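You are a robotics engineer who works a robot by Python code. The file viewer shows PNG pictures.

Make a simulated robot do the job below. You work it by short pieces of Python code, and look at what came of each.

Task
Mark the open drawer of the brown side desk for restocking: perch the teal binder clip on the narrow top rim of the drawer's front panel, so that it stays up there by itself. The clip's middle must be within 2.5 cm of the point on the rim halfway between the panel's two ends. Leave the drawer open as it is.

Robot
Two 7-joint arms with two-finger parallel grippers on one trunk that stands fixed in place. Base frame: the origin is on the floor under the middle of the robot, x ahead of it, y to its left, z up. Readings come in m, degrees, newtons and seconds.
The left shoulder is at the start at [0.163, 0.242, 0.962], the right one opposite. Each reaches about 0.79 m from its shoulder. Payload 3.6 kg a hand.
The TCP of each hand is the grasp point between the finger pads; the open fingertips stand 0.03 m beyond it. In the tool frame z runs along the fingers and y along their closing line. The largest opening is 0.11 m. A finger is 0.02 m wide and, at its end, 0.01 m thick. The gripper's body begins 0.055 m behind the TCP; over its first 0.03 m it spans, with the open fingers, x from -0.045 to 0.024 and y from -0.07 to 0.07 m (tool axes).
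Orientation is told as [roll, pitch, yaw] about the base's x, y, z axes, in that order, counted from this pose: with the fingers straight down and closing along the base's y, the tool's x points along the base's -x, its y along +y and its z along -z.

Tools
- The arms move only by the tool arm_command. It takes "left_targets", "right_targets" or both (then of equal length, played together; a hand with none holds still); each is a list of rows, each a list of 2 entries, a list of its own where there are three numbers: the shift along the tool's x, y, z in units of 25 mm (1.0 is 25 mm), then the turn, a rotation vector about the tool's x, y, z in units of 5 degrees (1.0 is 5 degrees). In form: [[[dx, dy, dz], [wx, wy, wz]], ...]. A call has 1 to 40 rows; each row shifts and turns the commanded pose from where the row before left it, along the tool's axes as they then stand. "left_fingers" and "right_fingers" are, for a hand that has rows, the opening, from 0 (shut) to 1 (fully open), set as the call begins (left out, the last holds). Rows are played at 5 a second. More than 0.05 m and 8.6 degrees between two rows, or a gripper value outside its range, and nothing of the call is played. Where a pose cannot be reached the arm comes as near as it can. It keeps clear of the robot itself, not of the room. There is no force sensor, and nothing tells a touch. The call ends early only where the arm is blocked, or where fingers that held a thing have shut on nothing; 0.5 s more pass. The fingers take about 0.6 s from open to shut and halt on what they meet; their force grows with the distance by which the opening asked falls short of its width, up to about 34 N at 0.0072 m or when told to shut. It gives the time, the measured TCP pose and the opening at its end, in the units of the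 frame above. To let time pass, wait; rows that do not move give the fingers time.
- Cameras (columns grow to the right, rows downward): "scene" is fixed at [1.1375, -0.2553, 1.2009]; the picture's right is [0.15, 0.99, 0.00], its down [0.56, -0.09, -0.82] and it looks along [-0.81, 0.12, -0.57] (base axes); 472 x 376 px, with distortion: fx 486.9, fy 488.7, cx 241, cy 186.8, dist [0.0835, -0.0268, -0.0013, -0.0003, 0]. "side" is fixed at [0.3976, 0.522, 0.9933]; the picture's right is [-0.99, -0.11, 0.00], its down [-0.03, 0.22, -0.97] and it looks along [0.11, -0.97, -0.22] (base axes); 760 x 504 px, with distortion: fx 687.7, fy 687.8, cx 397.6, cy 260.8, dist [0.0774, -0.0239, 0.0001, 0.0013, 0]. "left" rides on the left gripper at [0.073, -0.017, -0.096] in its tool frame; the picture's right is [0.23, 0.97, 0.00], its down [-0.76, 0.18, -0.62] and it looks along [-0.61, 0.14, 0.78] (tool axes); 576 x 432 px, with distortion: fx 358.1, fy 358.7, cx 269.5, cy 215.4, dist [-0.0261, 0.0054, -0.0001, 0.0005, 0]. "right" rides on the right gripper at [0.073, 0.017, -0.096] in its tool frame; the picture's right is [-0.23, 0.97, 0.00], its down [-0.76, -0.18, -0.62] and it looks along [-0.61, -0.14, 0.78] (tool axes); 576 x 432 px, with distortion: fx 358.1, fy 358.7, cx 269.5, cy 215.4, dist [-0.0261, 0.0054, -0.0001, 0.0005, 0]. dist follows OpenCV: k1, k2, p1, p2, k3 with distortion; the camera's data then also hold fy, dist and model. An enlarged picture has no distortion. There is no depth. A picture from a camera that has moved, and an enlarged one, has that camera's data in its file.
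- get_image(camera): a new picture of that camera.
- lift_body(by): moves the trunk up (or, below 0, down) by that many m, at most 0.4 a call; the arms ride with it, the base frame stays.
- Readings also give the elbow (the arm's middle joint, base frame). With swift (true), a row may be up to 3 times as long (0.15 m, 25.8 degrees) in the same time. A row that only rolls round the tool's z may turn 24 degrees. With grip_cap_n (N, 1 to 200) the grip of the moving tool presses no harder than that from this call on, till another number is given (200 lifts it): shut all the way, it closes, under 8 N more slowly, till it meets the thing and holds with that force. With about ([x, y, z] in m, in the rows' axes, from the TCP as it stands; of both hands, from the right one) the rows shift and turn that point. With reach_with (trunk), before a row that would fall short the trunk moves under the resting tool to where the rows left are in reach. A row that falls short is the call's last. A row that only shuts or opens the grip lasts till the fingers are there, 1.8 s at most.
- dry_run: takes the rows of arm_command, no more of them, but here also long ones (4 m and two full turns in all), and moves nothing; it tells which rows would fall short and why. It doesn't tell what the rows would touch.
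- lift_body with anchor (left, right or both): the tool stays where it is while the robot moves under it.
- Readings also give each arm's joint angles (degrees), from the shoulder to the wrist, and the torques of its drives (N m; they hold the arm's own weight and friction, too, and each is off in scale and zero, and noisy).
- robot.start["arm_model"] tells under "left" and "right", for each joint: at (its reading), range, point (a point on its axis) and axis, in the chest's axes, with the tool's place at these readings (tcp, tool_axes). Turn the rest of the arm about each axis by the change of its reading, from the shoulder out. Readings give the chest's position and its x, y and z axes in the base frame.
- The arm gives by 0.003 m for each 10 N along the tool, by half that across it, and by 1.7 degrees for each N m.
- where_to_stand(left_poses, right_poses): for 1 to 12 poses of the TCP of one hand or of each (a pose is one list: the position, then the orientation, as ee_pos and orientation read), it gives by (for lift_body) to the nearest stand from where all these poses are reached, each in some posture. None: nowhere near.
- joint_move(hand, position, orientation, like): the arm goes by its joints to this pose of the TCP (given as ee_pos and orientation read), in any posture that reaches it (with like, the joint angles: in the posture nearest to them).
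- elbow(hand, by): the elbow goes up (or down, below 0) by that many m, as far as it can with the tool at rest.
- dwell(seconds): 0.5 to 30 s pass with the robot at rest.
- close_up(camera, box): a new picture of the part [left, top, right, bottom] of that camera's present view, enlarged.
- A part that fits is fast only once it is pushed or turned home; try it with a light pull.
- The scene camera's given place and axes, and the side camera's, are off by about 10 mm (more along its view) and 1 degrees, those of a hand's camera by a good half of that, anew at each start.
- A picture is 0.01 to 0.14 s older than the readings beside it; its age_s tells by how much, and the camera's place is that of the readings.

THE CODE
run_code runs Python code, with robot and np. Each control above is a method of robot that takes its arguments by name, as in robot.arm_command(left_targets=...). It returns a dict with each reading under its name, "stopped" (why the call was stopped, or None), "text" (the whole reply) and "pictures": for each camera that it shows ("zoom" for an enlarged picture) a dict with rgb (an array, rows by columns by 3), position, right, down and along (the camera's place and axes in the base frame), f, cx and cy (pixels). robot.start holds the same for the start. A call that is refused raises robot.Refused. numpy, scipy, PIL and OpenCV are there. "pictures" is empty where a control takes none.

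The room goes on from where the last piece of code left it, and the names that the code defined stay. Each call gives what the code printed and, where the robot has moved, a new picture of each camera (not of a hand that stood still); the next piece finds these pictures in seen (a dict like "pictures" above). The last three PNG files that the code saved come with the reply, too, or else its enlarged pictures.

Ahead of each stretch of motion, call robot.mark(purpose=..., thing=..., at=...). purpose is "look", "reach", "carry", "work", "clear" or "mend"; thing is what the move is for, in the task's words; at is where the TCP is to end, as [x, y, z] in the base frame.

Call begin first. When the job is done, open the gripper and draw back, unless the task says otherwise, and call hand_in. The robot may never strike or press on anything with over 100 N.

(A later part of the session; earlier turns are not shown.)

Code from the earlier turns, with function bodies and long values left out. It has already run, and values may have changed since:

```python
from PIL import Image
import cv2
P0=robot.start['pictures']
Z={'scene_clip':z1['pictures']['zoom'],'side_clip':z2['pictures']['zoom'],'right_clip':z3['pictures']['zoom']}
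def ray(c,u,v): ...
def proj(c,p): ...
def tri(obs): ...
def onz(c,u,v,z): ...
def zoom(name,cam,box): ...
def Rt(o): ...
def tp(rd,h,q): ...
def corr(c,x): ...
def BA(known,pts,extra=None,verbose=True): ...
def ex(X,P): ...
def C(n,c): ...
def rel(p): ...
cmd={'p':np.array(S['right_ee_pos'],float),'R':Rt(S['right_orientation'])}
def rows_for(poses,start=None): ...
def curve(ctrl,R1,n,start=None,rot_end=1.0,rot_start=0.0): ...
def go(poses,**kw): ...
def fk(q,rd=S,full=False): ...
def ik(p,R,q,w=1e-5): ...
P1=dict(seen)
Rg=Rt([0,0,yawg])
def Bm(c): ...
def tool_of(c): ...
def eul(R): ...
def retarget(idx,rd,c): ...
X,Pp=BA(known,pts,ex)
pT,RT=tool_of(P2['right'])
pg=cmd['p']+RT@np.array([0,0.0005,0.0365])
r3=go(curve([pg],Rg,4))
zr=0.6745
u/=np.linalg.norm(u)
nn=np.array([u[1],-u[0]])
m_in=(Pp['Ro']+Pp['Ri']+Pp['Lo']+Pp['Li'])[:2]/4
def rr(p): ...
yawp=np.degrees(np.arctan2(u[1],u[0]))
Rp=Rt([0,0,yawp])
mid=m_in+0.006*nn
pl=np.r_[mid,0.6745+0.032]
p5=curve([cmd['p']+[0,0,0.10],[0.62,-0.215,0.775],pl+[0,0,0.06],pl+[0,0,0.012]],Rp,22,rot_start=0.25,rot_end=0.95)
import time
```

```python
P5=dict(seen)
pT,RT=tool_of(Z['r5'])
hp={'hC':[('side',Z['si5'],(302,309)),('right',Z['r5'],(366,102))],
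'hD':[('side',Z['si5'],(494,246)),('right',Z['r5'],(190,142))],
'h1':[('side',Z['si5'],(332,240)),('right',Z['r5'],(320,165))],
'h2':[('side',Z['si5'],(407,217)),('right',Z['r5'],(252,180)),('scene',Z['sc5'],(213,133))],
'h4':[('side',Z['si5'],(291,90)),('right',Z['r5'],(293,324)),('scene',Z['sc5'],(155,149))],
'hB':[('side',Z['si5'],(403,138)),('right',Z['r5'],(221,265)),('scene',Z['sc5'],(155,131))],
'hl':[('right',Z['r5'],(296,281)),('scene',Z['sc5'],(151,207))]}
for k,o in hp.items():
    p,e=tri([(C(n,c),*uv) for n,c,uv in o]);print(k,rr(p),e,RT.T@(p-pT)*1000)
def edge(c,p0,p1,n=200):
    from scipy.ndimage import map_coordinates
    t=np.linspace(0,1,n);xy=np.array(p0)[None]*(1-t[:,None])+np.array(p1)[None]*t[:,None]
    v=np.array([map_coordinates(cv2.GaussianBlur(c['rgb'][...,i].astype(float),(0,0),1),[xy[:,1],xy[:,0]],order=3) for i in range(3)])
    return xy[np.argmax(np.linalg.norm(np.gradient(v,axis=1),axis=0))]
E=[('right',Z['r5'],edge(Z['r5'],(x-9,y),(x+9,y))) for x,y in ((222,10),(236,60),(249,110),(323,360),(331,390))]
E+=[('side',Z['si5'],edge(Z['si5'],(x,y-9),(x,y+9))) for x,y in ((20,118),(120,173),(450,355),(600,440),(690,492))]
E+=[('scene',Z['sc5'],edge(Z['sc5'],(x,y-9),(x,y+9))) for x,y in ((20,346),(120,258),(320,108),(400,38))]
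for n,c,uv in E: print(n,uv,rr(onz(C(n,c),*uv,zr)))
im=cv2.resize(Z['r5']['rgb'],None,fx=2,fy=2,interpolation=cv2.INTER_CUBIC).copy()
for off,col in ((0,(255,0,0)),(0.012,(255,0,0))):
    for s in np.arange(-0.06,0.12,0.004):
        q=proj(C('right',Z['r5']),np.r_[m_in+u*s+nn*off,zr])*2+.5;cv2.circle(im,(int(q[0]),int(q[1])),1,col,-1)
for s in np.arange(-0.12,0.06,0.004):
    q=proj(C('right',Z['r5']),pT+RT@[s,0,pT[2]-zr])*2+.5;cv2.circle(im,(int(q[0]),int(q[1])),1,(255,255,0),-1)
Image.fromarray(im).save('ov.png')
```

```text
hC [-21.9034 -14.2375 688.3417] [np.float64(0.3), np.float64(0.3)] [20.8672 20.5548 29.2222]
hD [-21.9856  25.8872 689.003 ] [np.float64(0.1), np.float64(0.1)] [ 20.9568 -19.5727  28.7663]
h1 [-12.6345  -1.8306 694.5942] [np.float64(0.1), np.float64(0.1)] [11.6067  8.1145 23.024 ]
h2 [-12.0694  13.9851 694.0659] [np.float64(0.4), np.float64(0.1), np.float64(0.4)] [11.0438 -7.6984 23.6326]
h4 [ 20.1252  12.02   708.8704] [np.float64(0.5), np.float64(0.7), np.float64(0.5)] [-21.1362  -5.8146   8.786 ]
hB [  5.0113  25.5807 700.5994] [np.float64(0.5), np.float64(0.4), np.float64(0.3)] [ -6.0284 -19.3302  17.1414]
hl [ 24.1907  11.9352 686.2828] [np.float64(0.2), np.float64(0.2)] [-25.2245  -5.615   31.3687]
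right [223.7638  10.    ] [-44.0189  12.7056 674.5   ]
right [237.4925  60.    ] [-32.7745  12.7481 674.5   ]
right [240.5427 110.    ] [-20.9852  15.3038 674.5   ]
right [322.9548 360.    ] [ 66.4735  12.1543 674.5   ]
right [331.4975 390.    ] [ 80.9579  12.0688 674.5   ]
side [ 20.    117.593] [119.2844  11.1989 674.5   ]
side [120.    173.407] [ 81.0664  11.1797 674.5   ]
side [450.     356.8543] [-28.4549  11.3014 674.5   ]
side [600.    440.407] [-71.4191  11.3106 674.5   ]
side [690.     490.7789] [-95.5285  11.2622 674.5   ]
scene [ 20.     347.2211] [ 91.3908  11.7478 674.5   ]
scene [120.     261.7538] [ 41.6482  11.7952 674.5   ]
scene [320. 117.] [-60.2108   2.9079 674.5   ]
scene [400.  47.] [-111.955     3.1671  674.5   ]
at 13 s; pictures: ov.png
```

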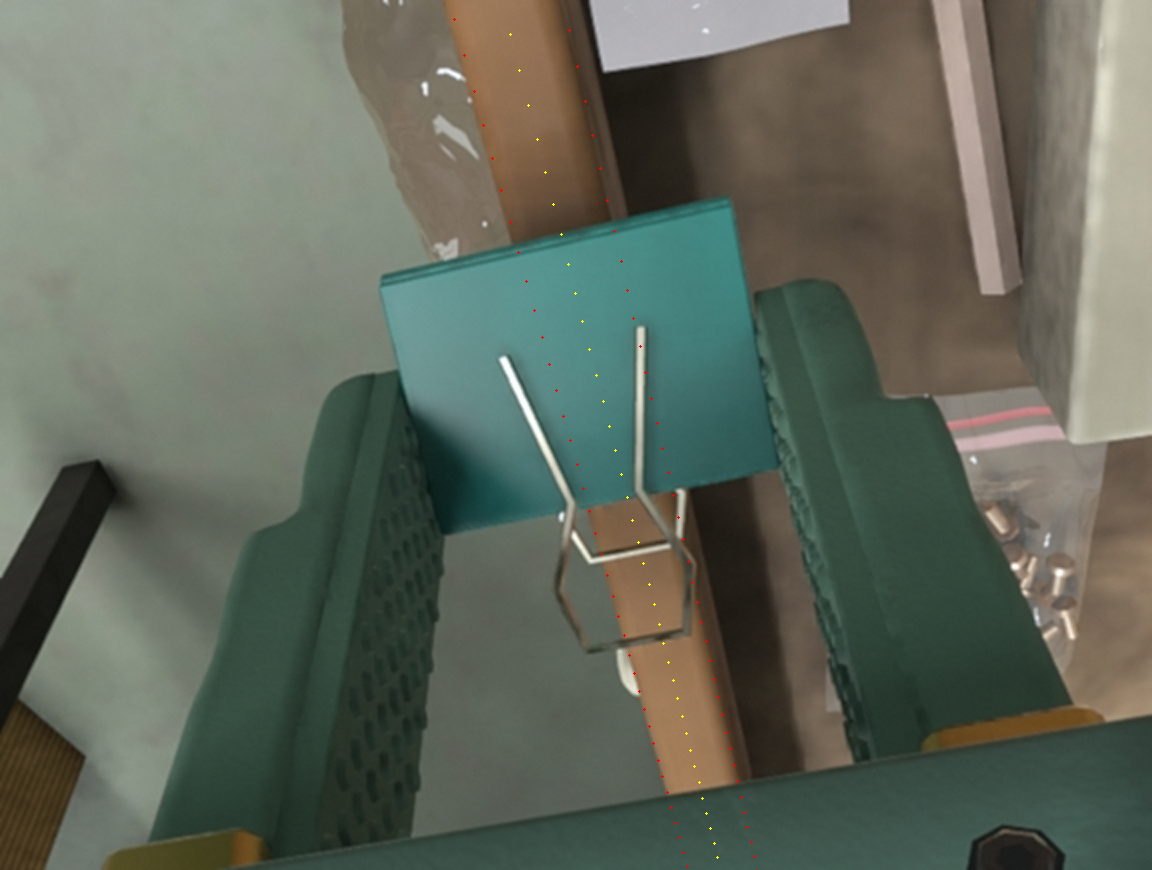

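```python
pl=cmd['p']+np.r_[0.0005*nn+0.002*u,-0.012]
robot.mark(purpose='carry',thing='teal binder clip',at=list(map(float,pl)))
r6=go(curve([pl],Rp,4))
time.sleep(0.5)
zoom('si6','side',[285,345,405,425]);zoom('sc6','scene',[175,205,275,285]);zoom('r6','right',[140,60,400,300])
pT,RT=tool_of(Z['r6']);print(pT,eul(RT),rr(pT+RT@[0,0,.032]))
```

```text
None 14.4 cmd [ 0.5462 -0.1963  0.7065] meas [0.5449, -0.1963, 0.7074] [-0.2, 0.1, -45.0] 0.0407 [110.3, 45.1, -98.0, 110.1, 114.1, -97.6, 140.3] [0.3991, -0.4425, 0.9441] [11.69, 0.74, 5.27, -0.06, -0.26, -0.02, 0.02]
[ 0.5447 -0.1963  0.7078] [ -0.1092   0.042  -45.0463] [  0.9319   7.5986 675.8103]
at 14 s; pictures: scene, right, side, 054_zoom.png, 055_zoom.png, 056_zoom.png
```

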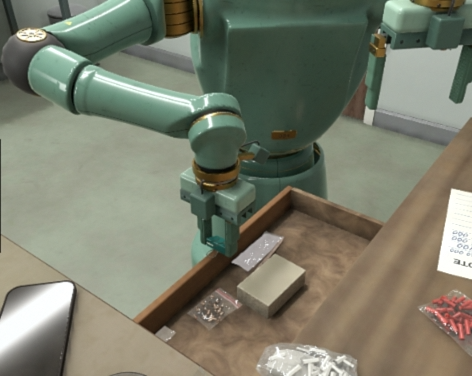

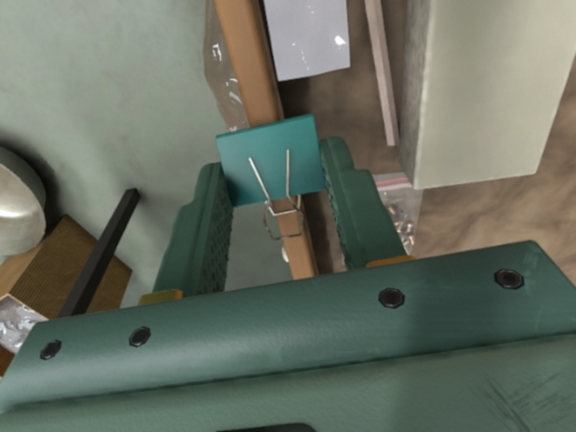

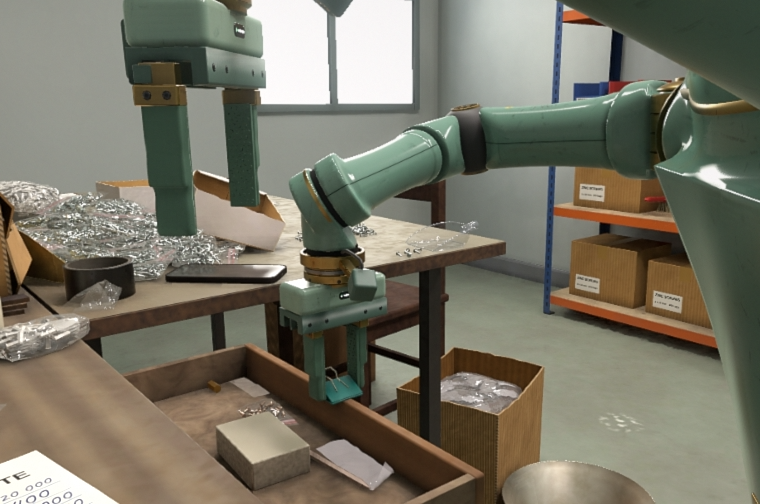

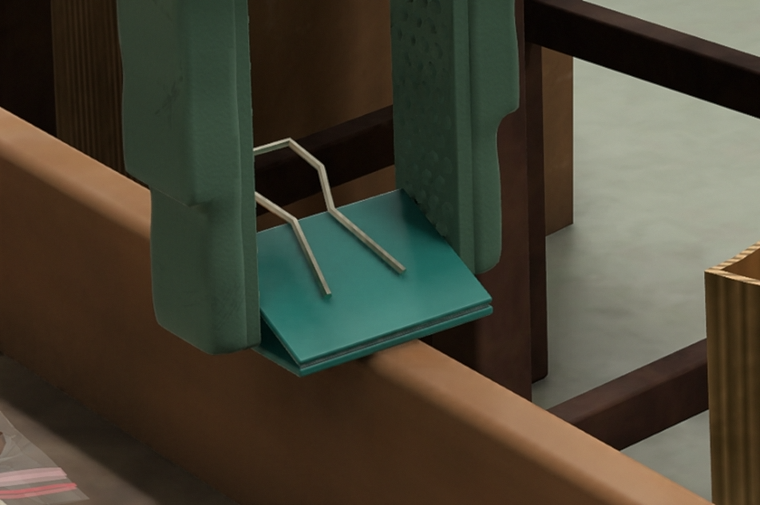

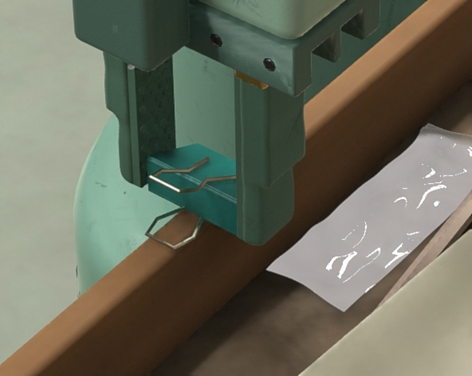

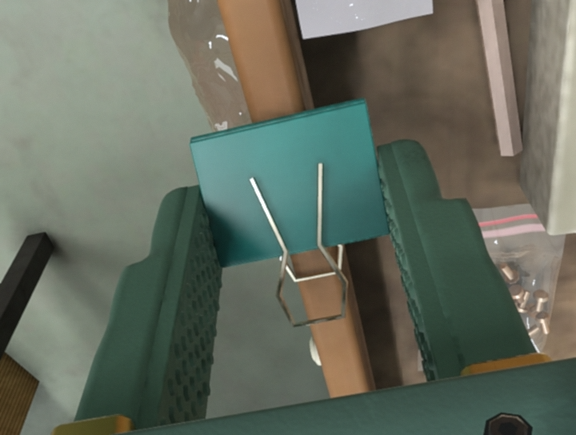

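```python
up=cmd['p']+[0,0,0.13]
robot.mark(purpose='clear',thing='teal binder clip',at=list(map(float,up)))
r7=go([(cmd['p'],cmd['R'])]*3+curve([up],Rp,8),right_fingers=0.65)
time.sleep(2.0)
zoom('si7','side',[285,345,405,425]);zoom('sc7','scene',[175,205,275,285]);zoom('r7','right',[200,10,330,110])
```

```text
None 17.2 cmd [ 0.5462 -0.1963  0.8365] meas [0.5457, -0.1954, 0.8363] [-0.2, 0.1, -45.0] 0.0718 [128.5, 45.3, -96.8, 110.4, 136.6, -109.7, 144.9] [0.3941, -0.4428, 1.0204] [14.41, -1.4, 6.64, -1.62, 0.08, -0.16, 0.03]
at 17 s; pictures: scene, right, side, 059_zoom.png, 060_zoom.png, 061_zoom.png
```

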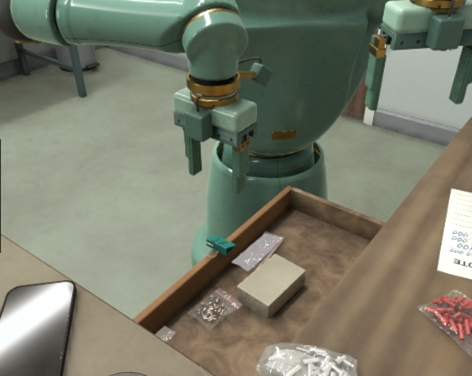

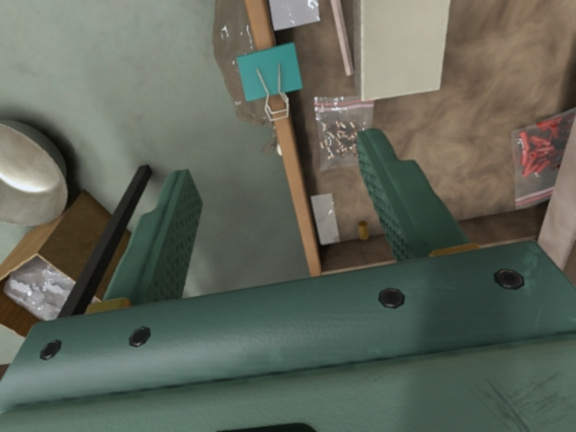

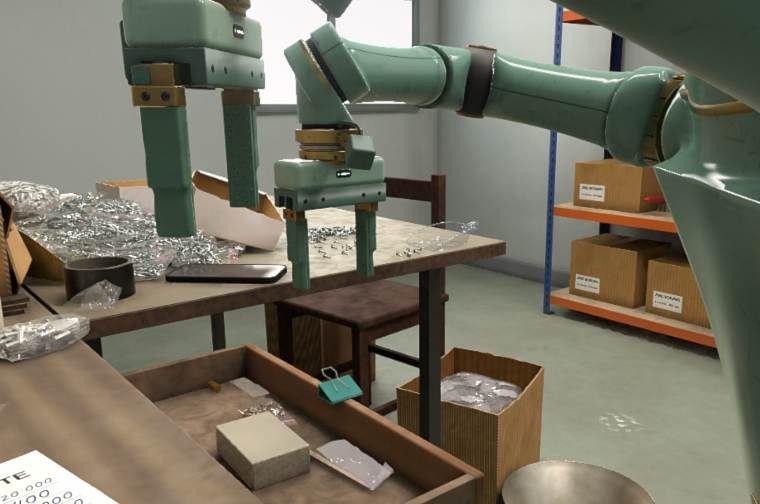

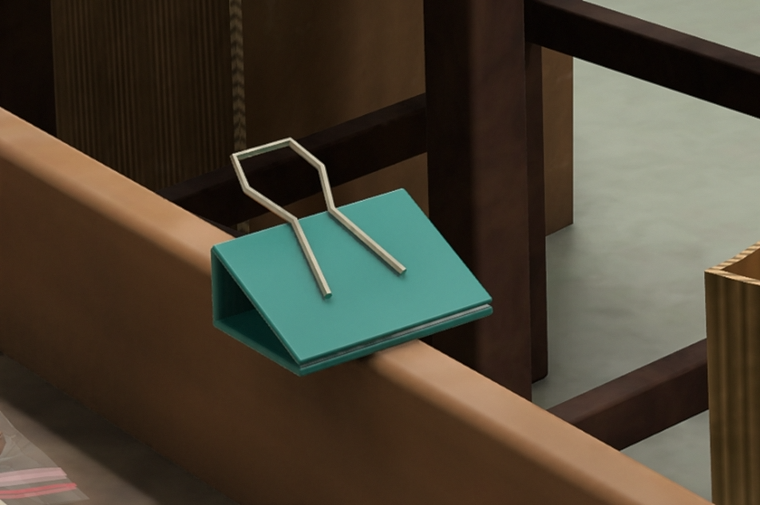

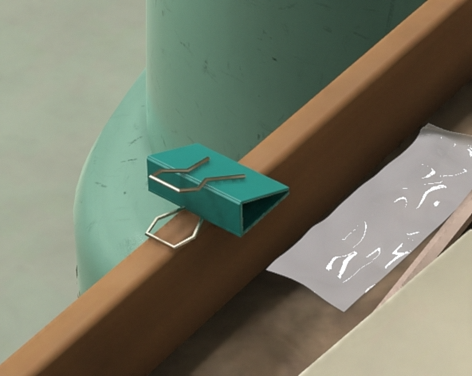

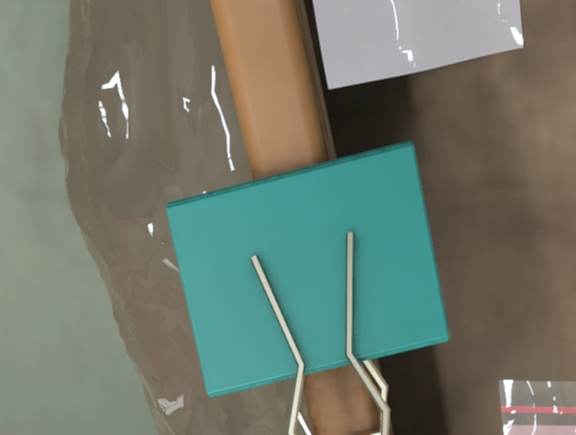

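```python
fp={'A':[('side',Z['si7'],(213,247)),('scene',Z['sc7'],(242,203)),('right',Z['r7'],(449,339))],
'B':[('side',Z['si7'],(403,188)),('scene',Z['sc7'],(148,156)),('right',Z['r7'],(208,394))],
'C':[('side',Z['si7'],(301,362)),('scene',Z['sc7'],(289,186)),('right',Z['r7'],(413,144))],
'D':[('side',Z['si7'],(492,299)),('scene',Z['sc7'],(195,143)),('right',Z['r7'],(167,206))]}
F={k:tri([(C(n,c),*uv) for n,c,uv in o])[0] for k,o in fp.items()}
for k in F: print(k,rr(F[k]))
cm=sum(F.values())/4;print('offset from rim midpoint mm',rr(cm)-rr(np.r_[mid,zr]))
robot.dwell(seconds=2)
zoom('si8','side',[285,345,405,425]);zoom('side_L2','side',[420,440,516,504])
def sh(a,b,sl): return cv2.phaseCorrelate(a['rgb'][sl].mean(2),b['rgb'][sl].mean(2))[0]
print('clip shift px',sh(Z['si7'],Z['si8'],np.s_[120:390,190:510]),'drawer shift px',sh(Z['side_L'],Z['side_L2'],np.s_[200:500,250:550]))
```

```text
A [  7.6791 -13.6921 689.9612]
B [  7.7513  26.9877 690.2398]
C [-19.5685 -13.4081 677.9093]
D [-18.9433  27.4498 677.6035]
offset from rim midpoint mm [-5.7704  0.8343  9.4285]
clip shift px (0.006375002825166121, 0.0024884057380916147) drawer shift px (-0.03864407683320792, 0.015659806869081194)
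at 19 s; pictures: scene, side, 064_zoom.png, 065_zoom.png
```

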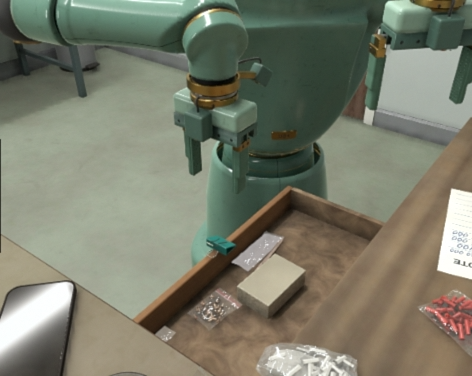

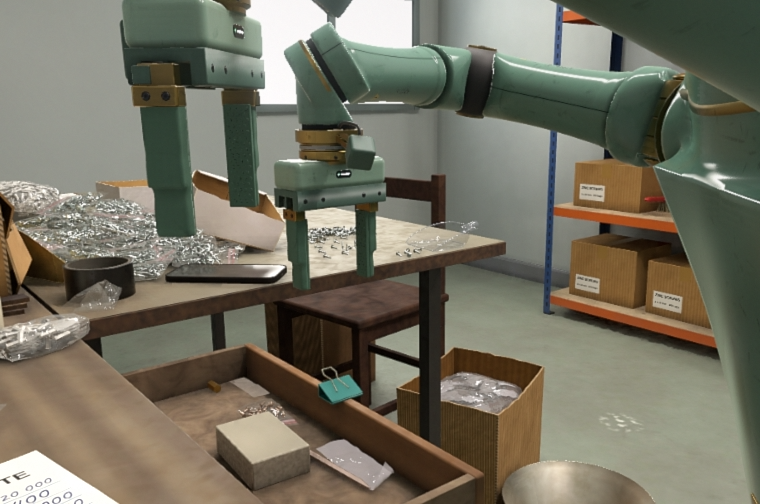

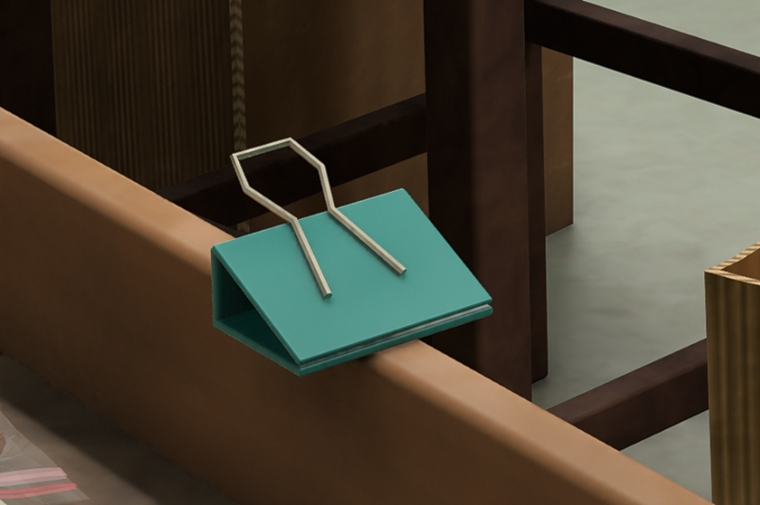

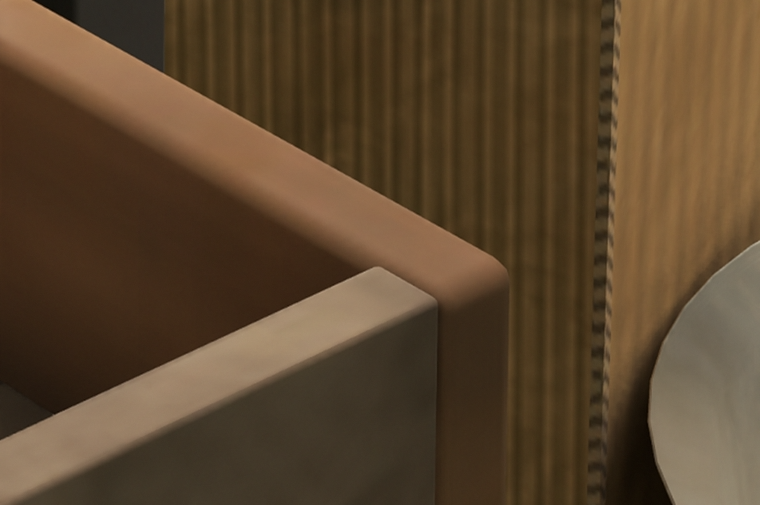

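```python
def top(c,z=0.634):
    xs=np.linspace(0.58,0.76,450);ys=np.linspace(-0.30,-0.12,450)
    M=np.array([[proj(c,[x,y,z]) for y in ys[::10]] for x in xs[::10]],np.float32)
    M=cv2.resize(M,(450,450),interpolation=cv2.INTER_LINEAR)
    return cv2.remap(c['rgb'],M[...,0],M[...,1],cv2.INTER_CUBIC)
rn=robot.get_image(camera='right')['pictures']['right']
Image.fromarray(np.vstack([np.hstack([top(C('right',P1['right'])),top(C('right',rn))]),np.hstack([top(C('scene',P0['scene'])),top(C('scene',seen['scene']))])])).save('bag.png')
```

```text
at 19 s; pictures: bag.png
```

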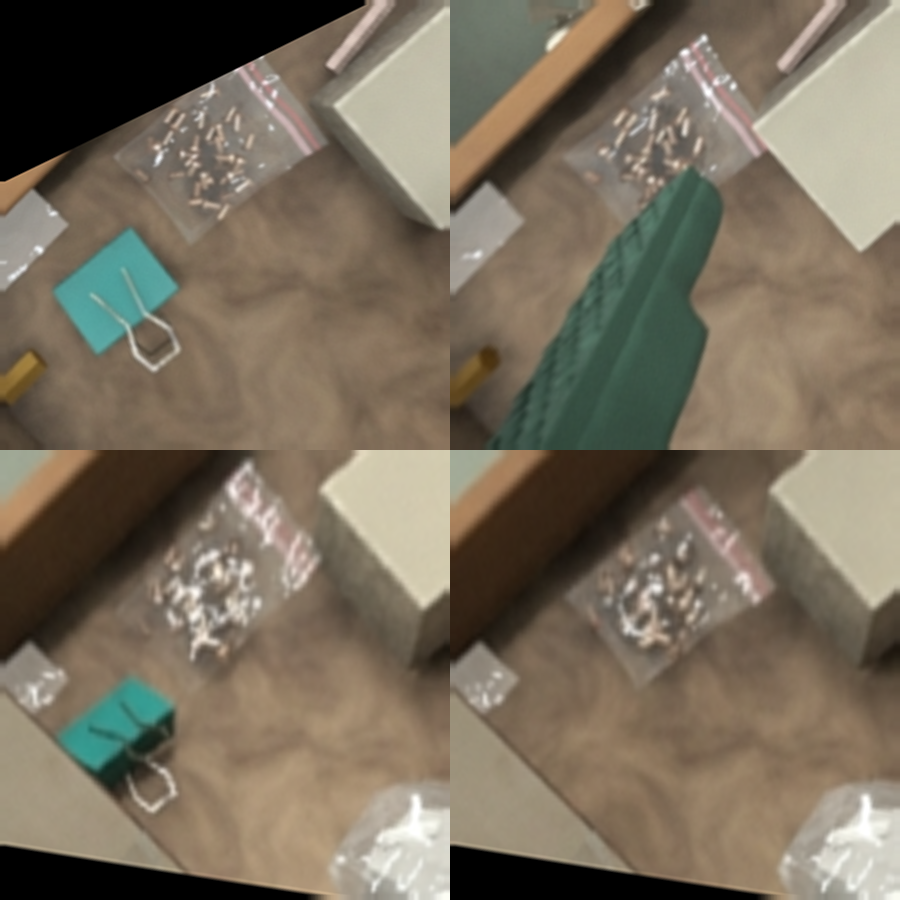

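Request:
hand_in()

```text
Handed in.
```

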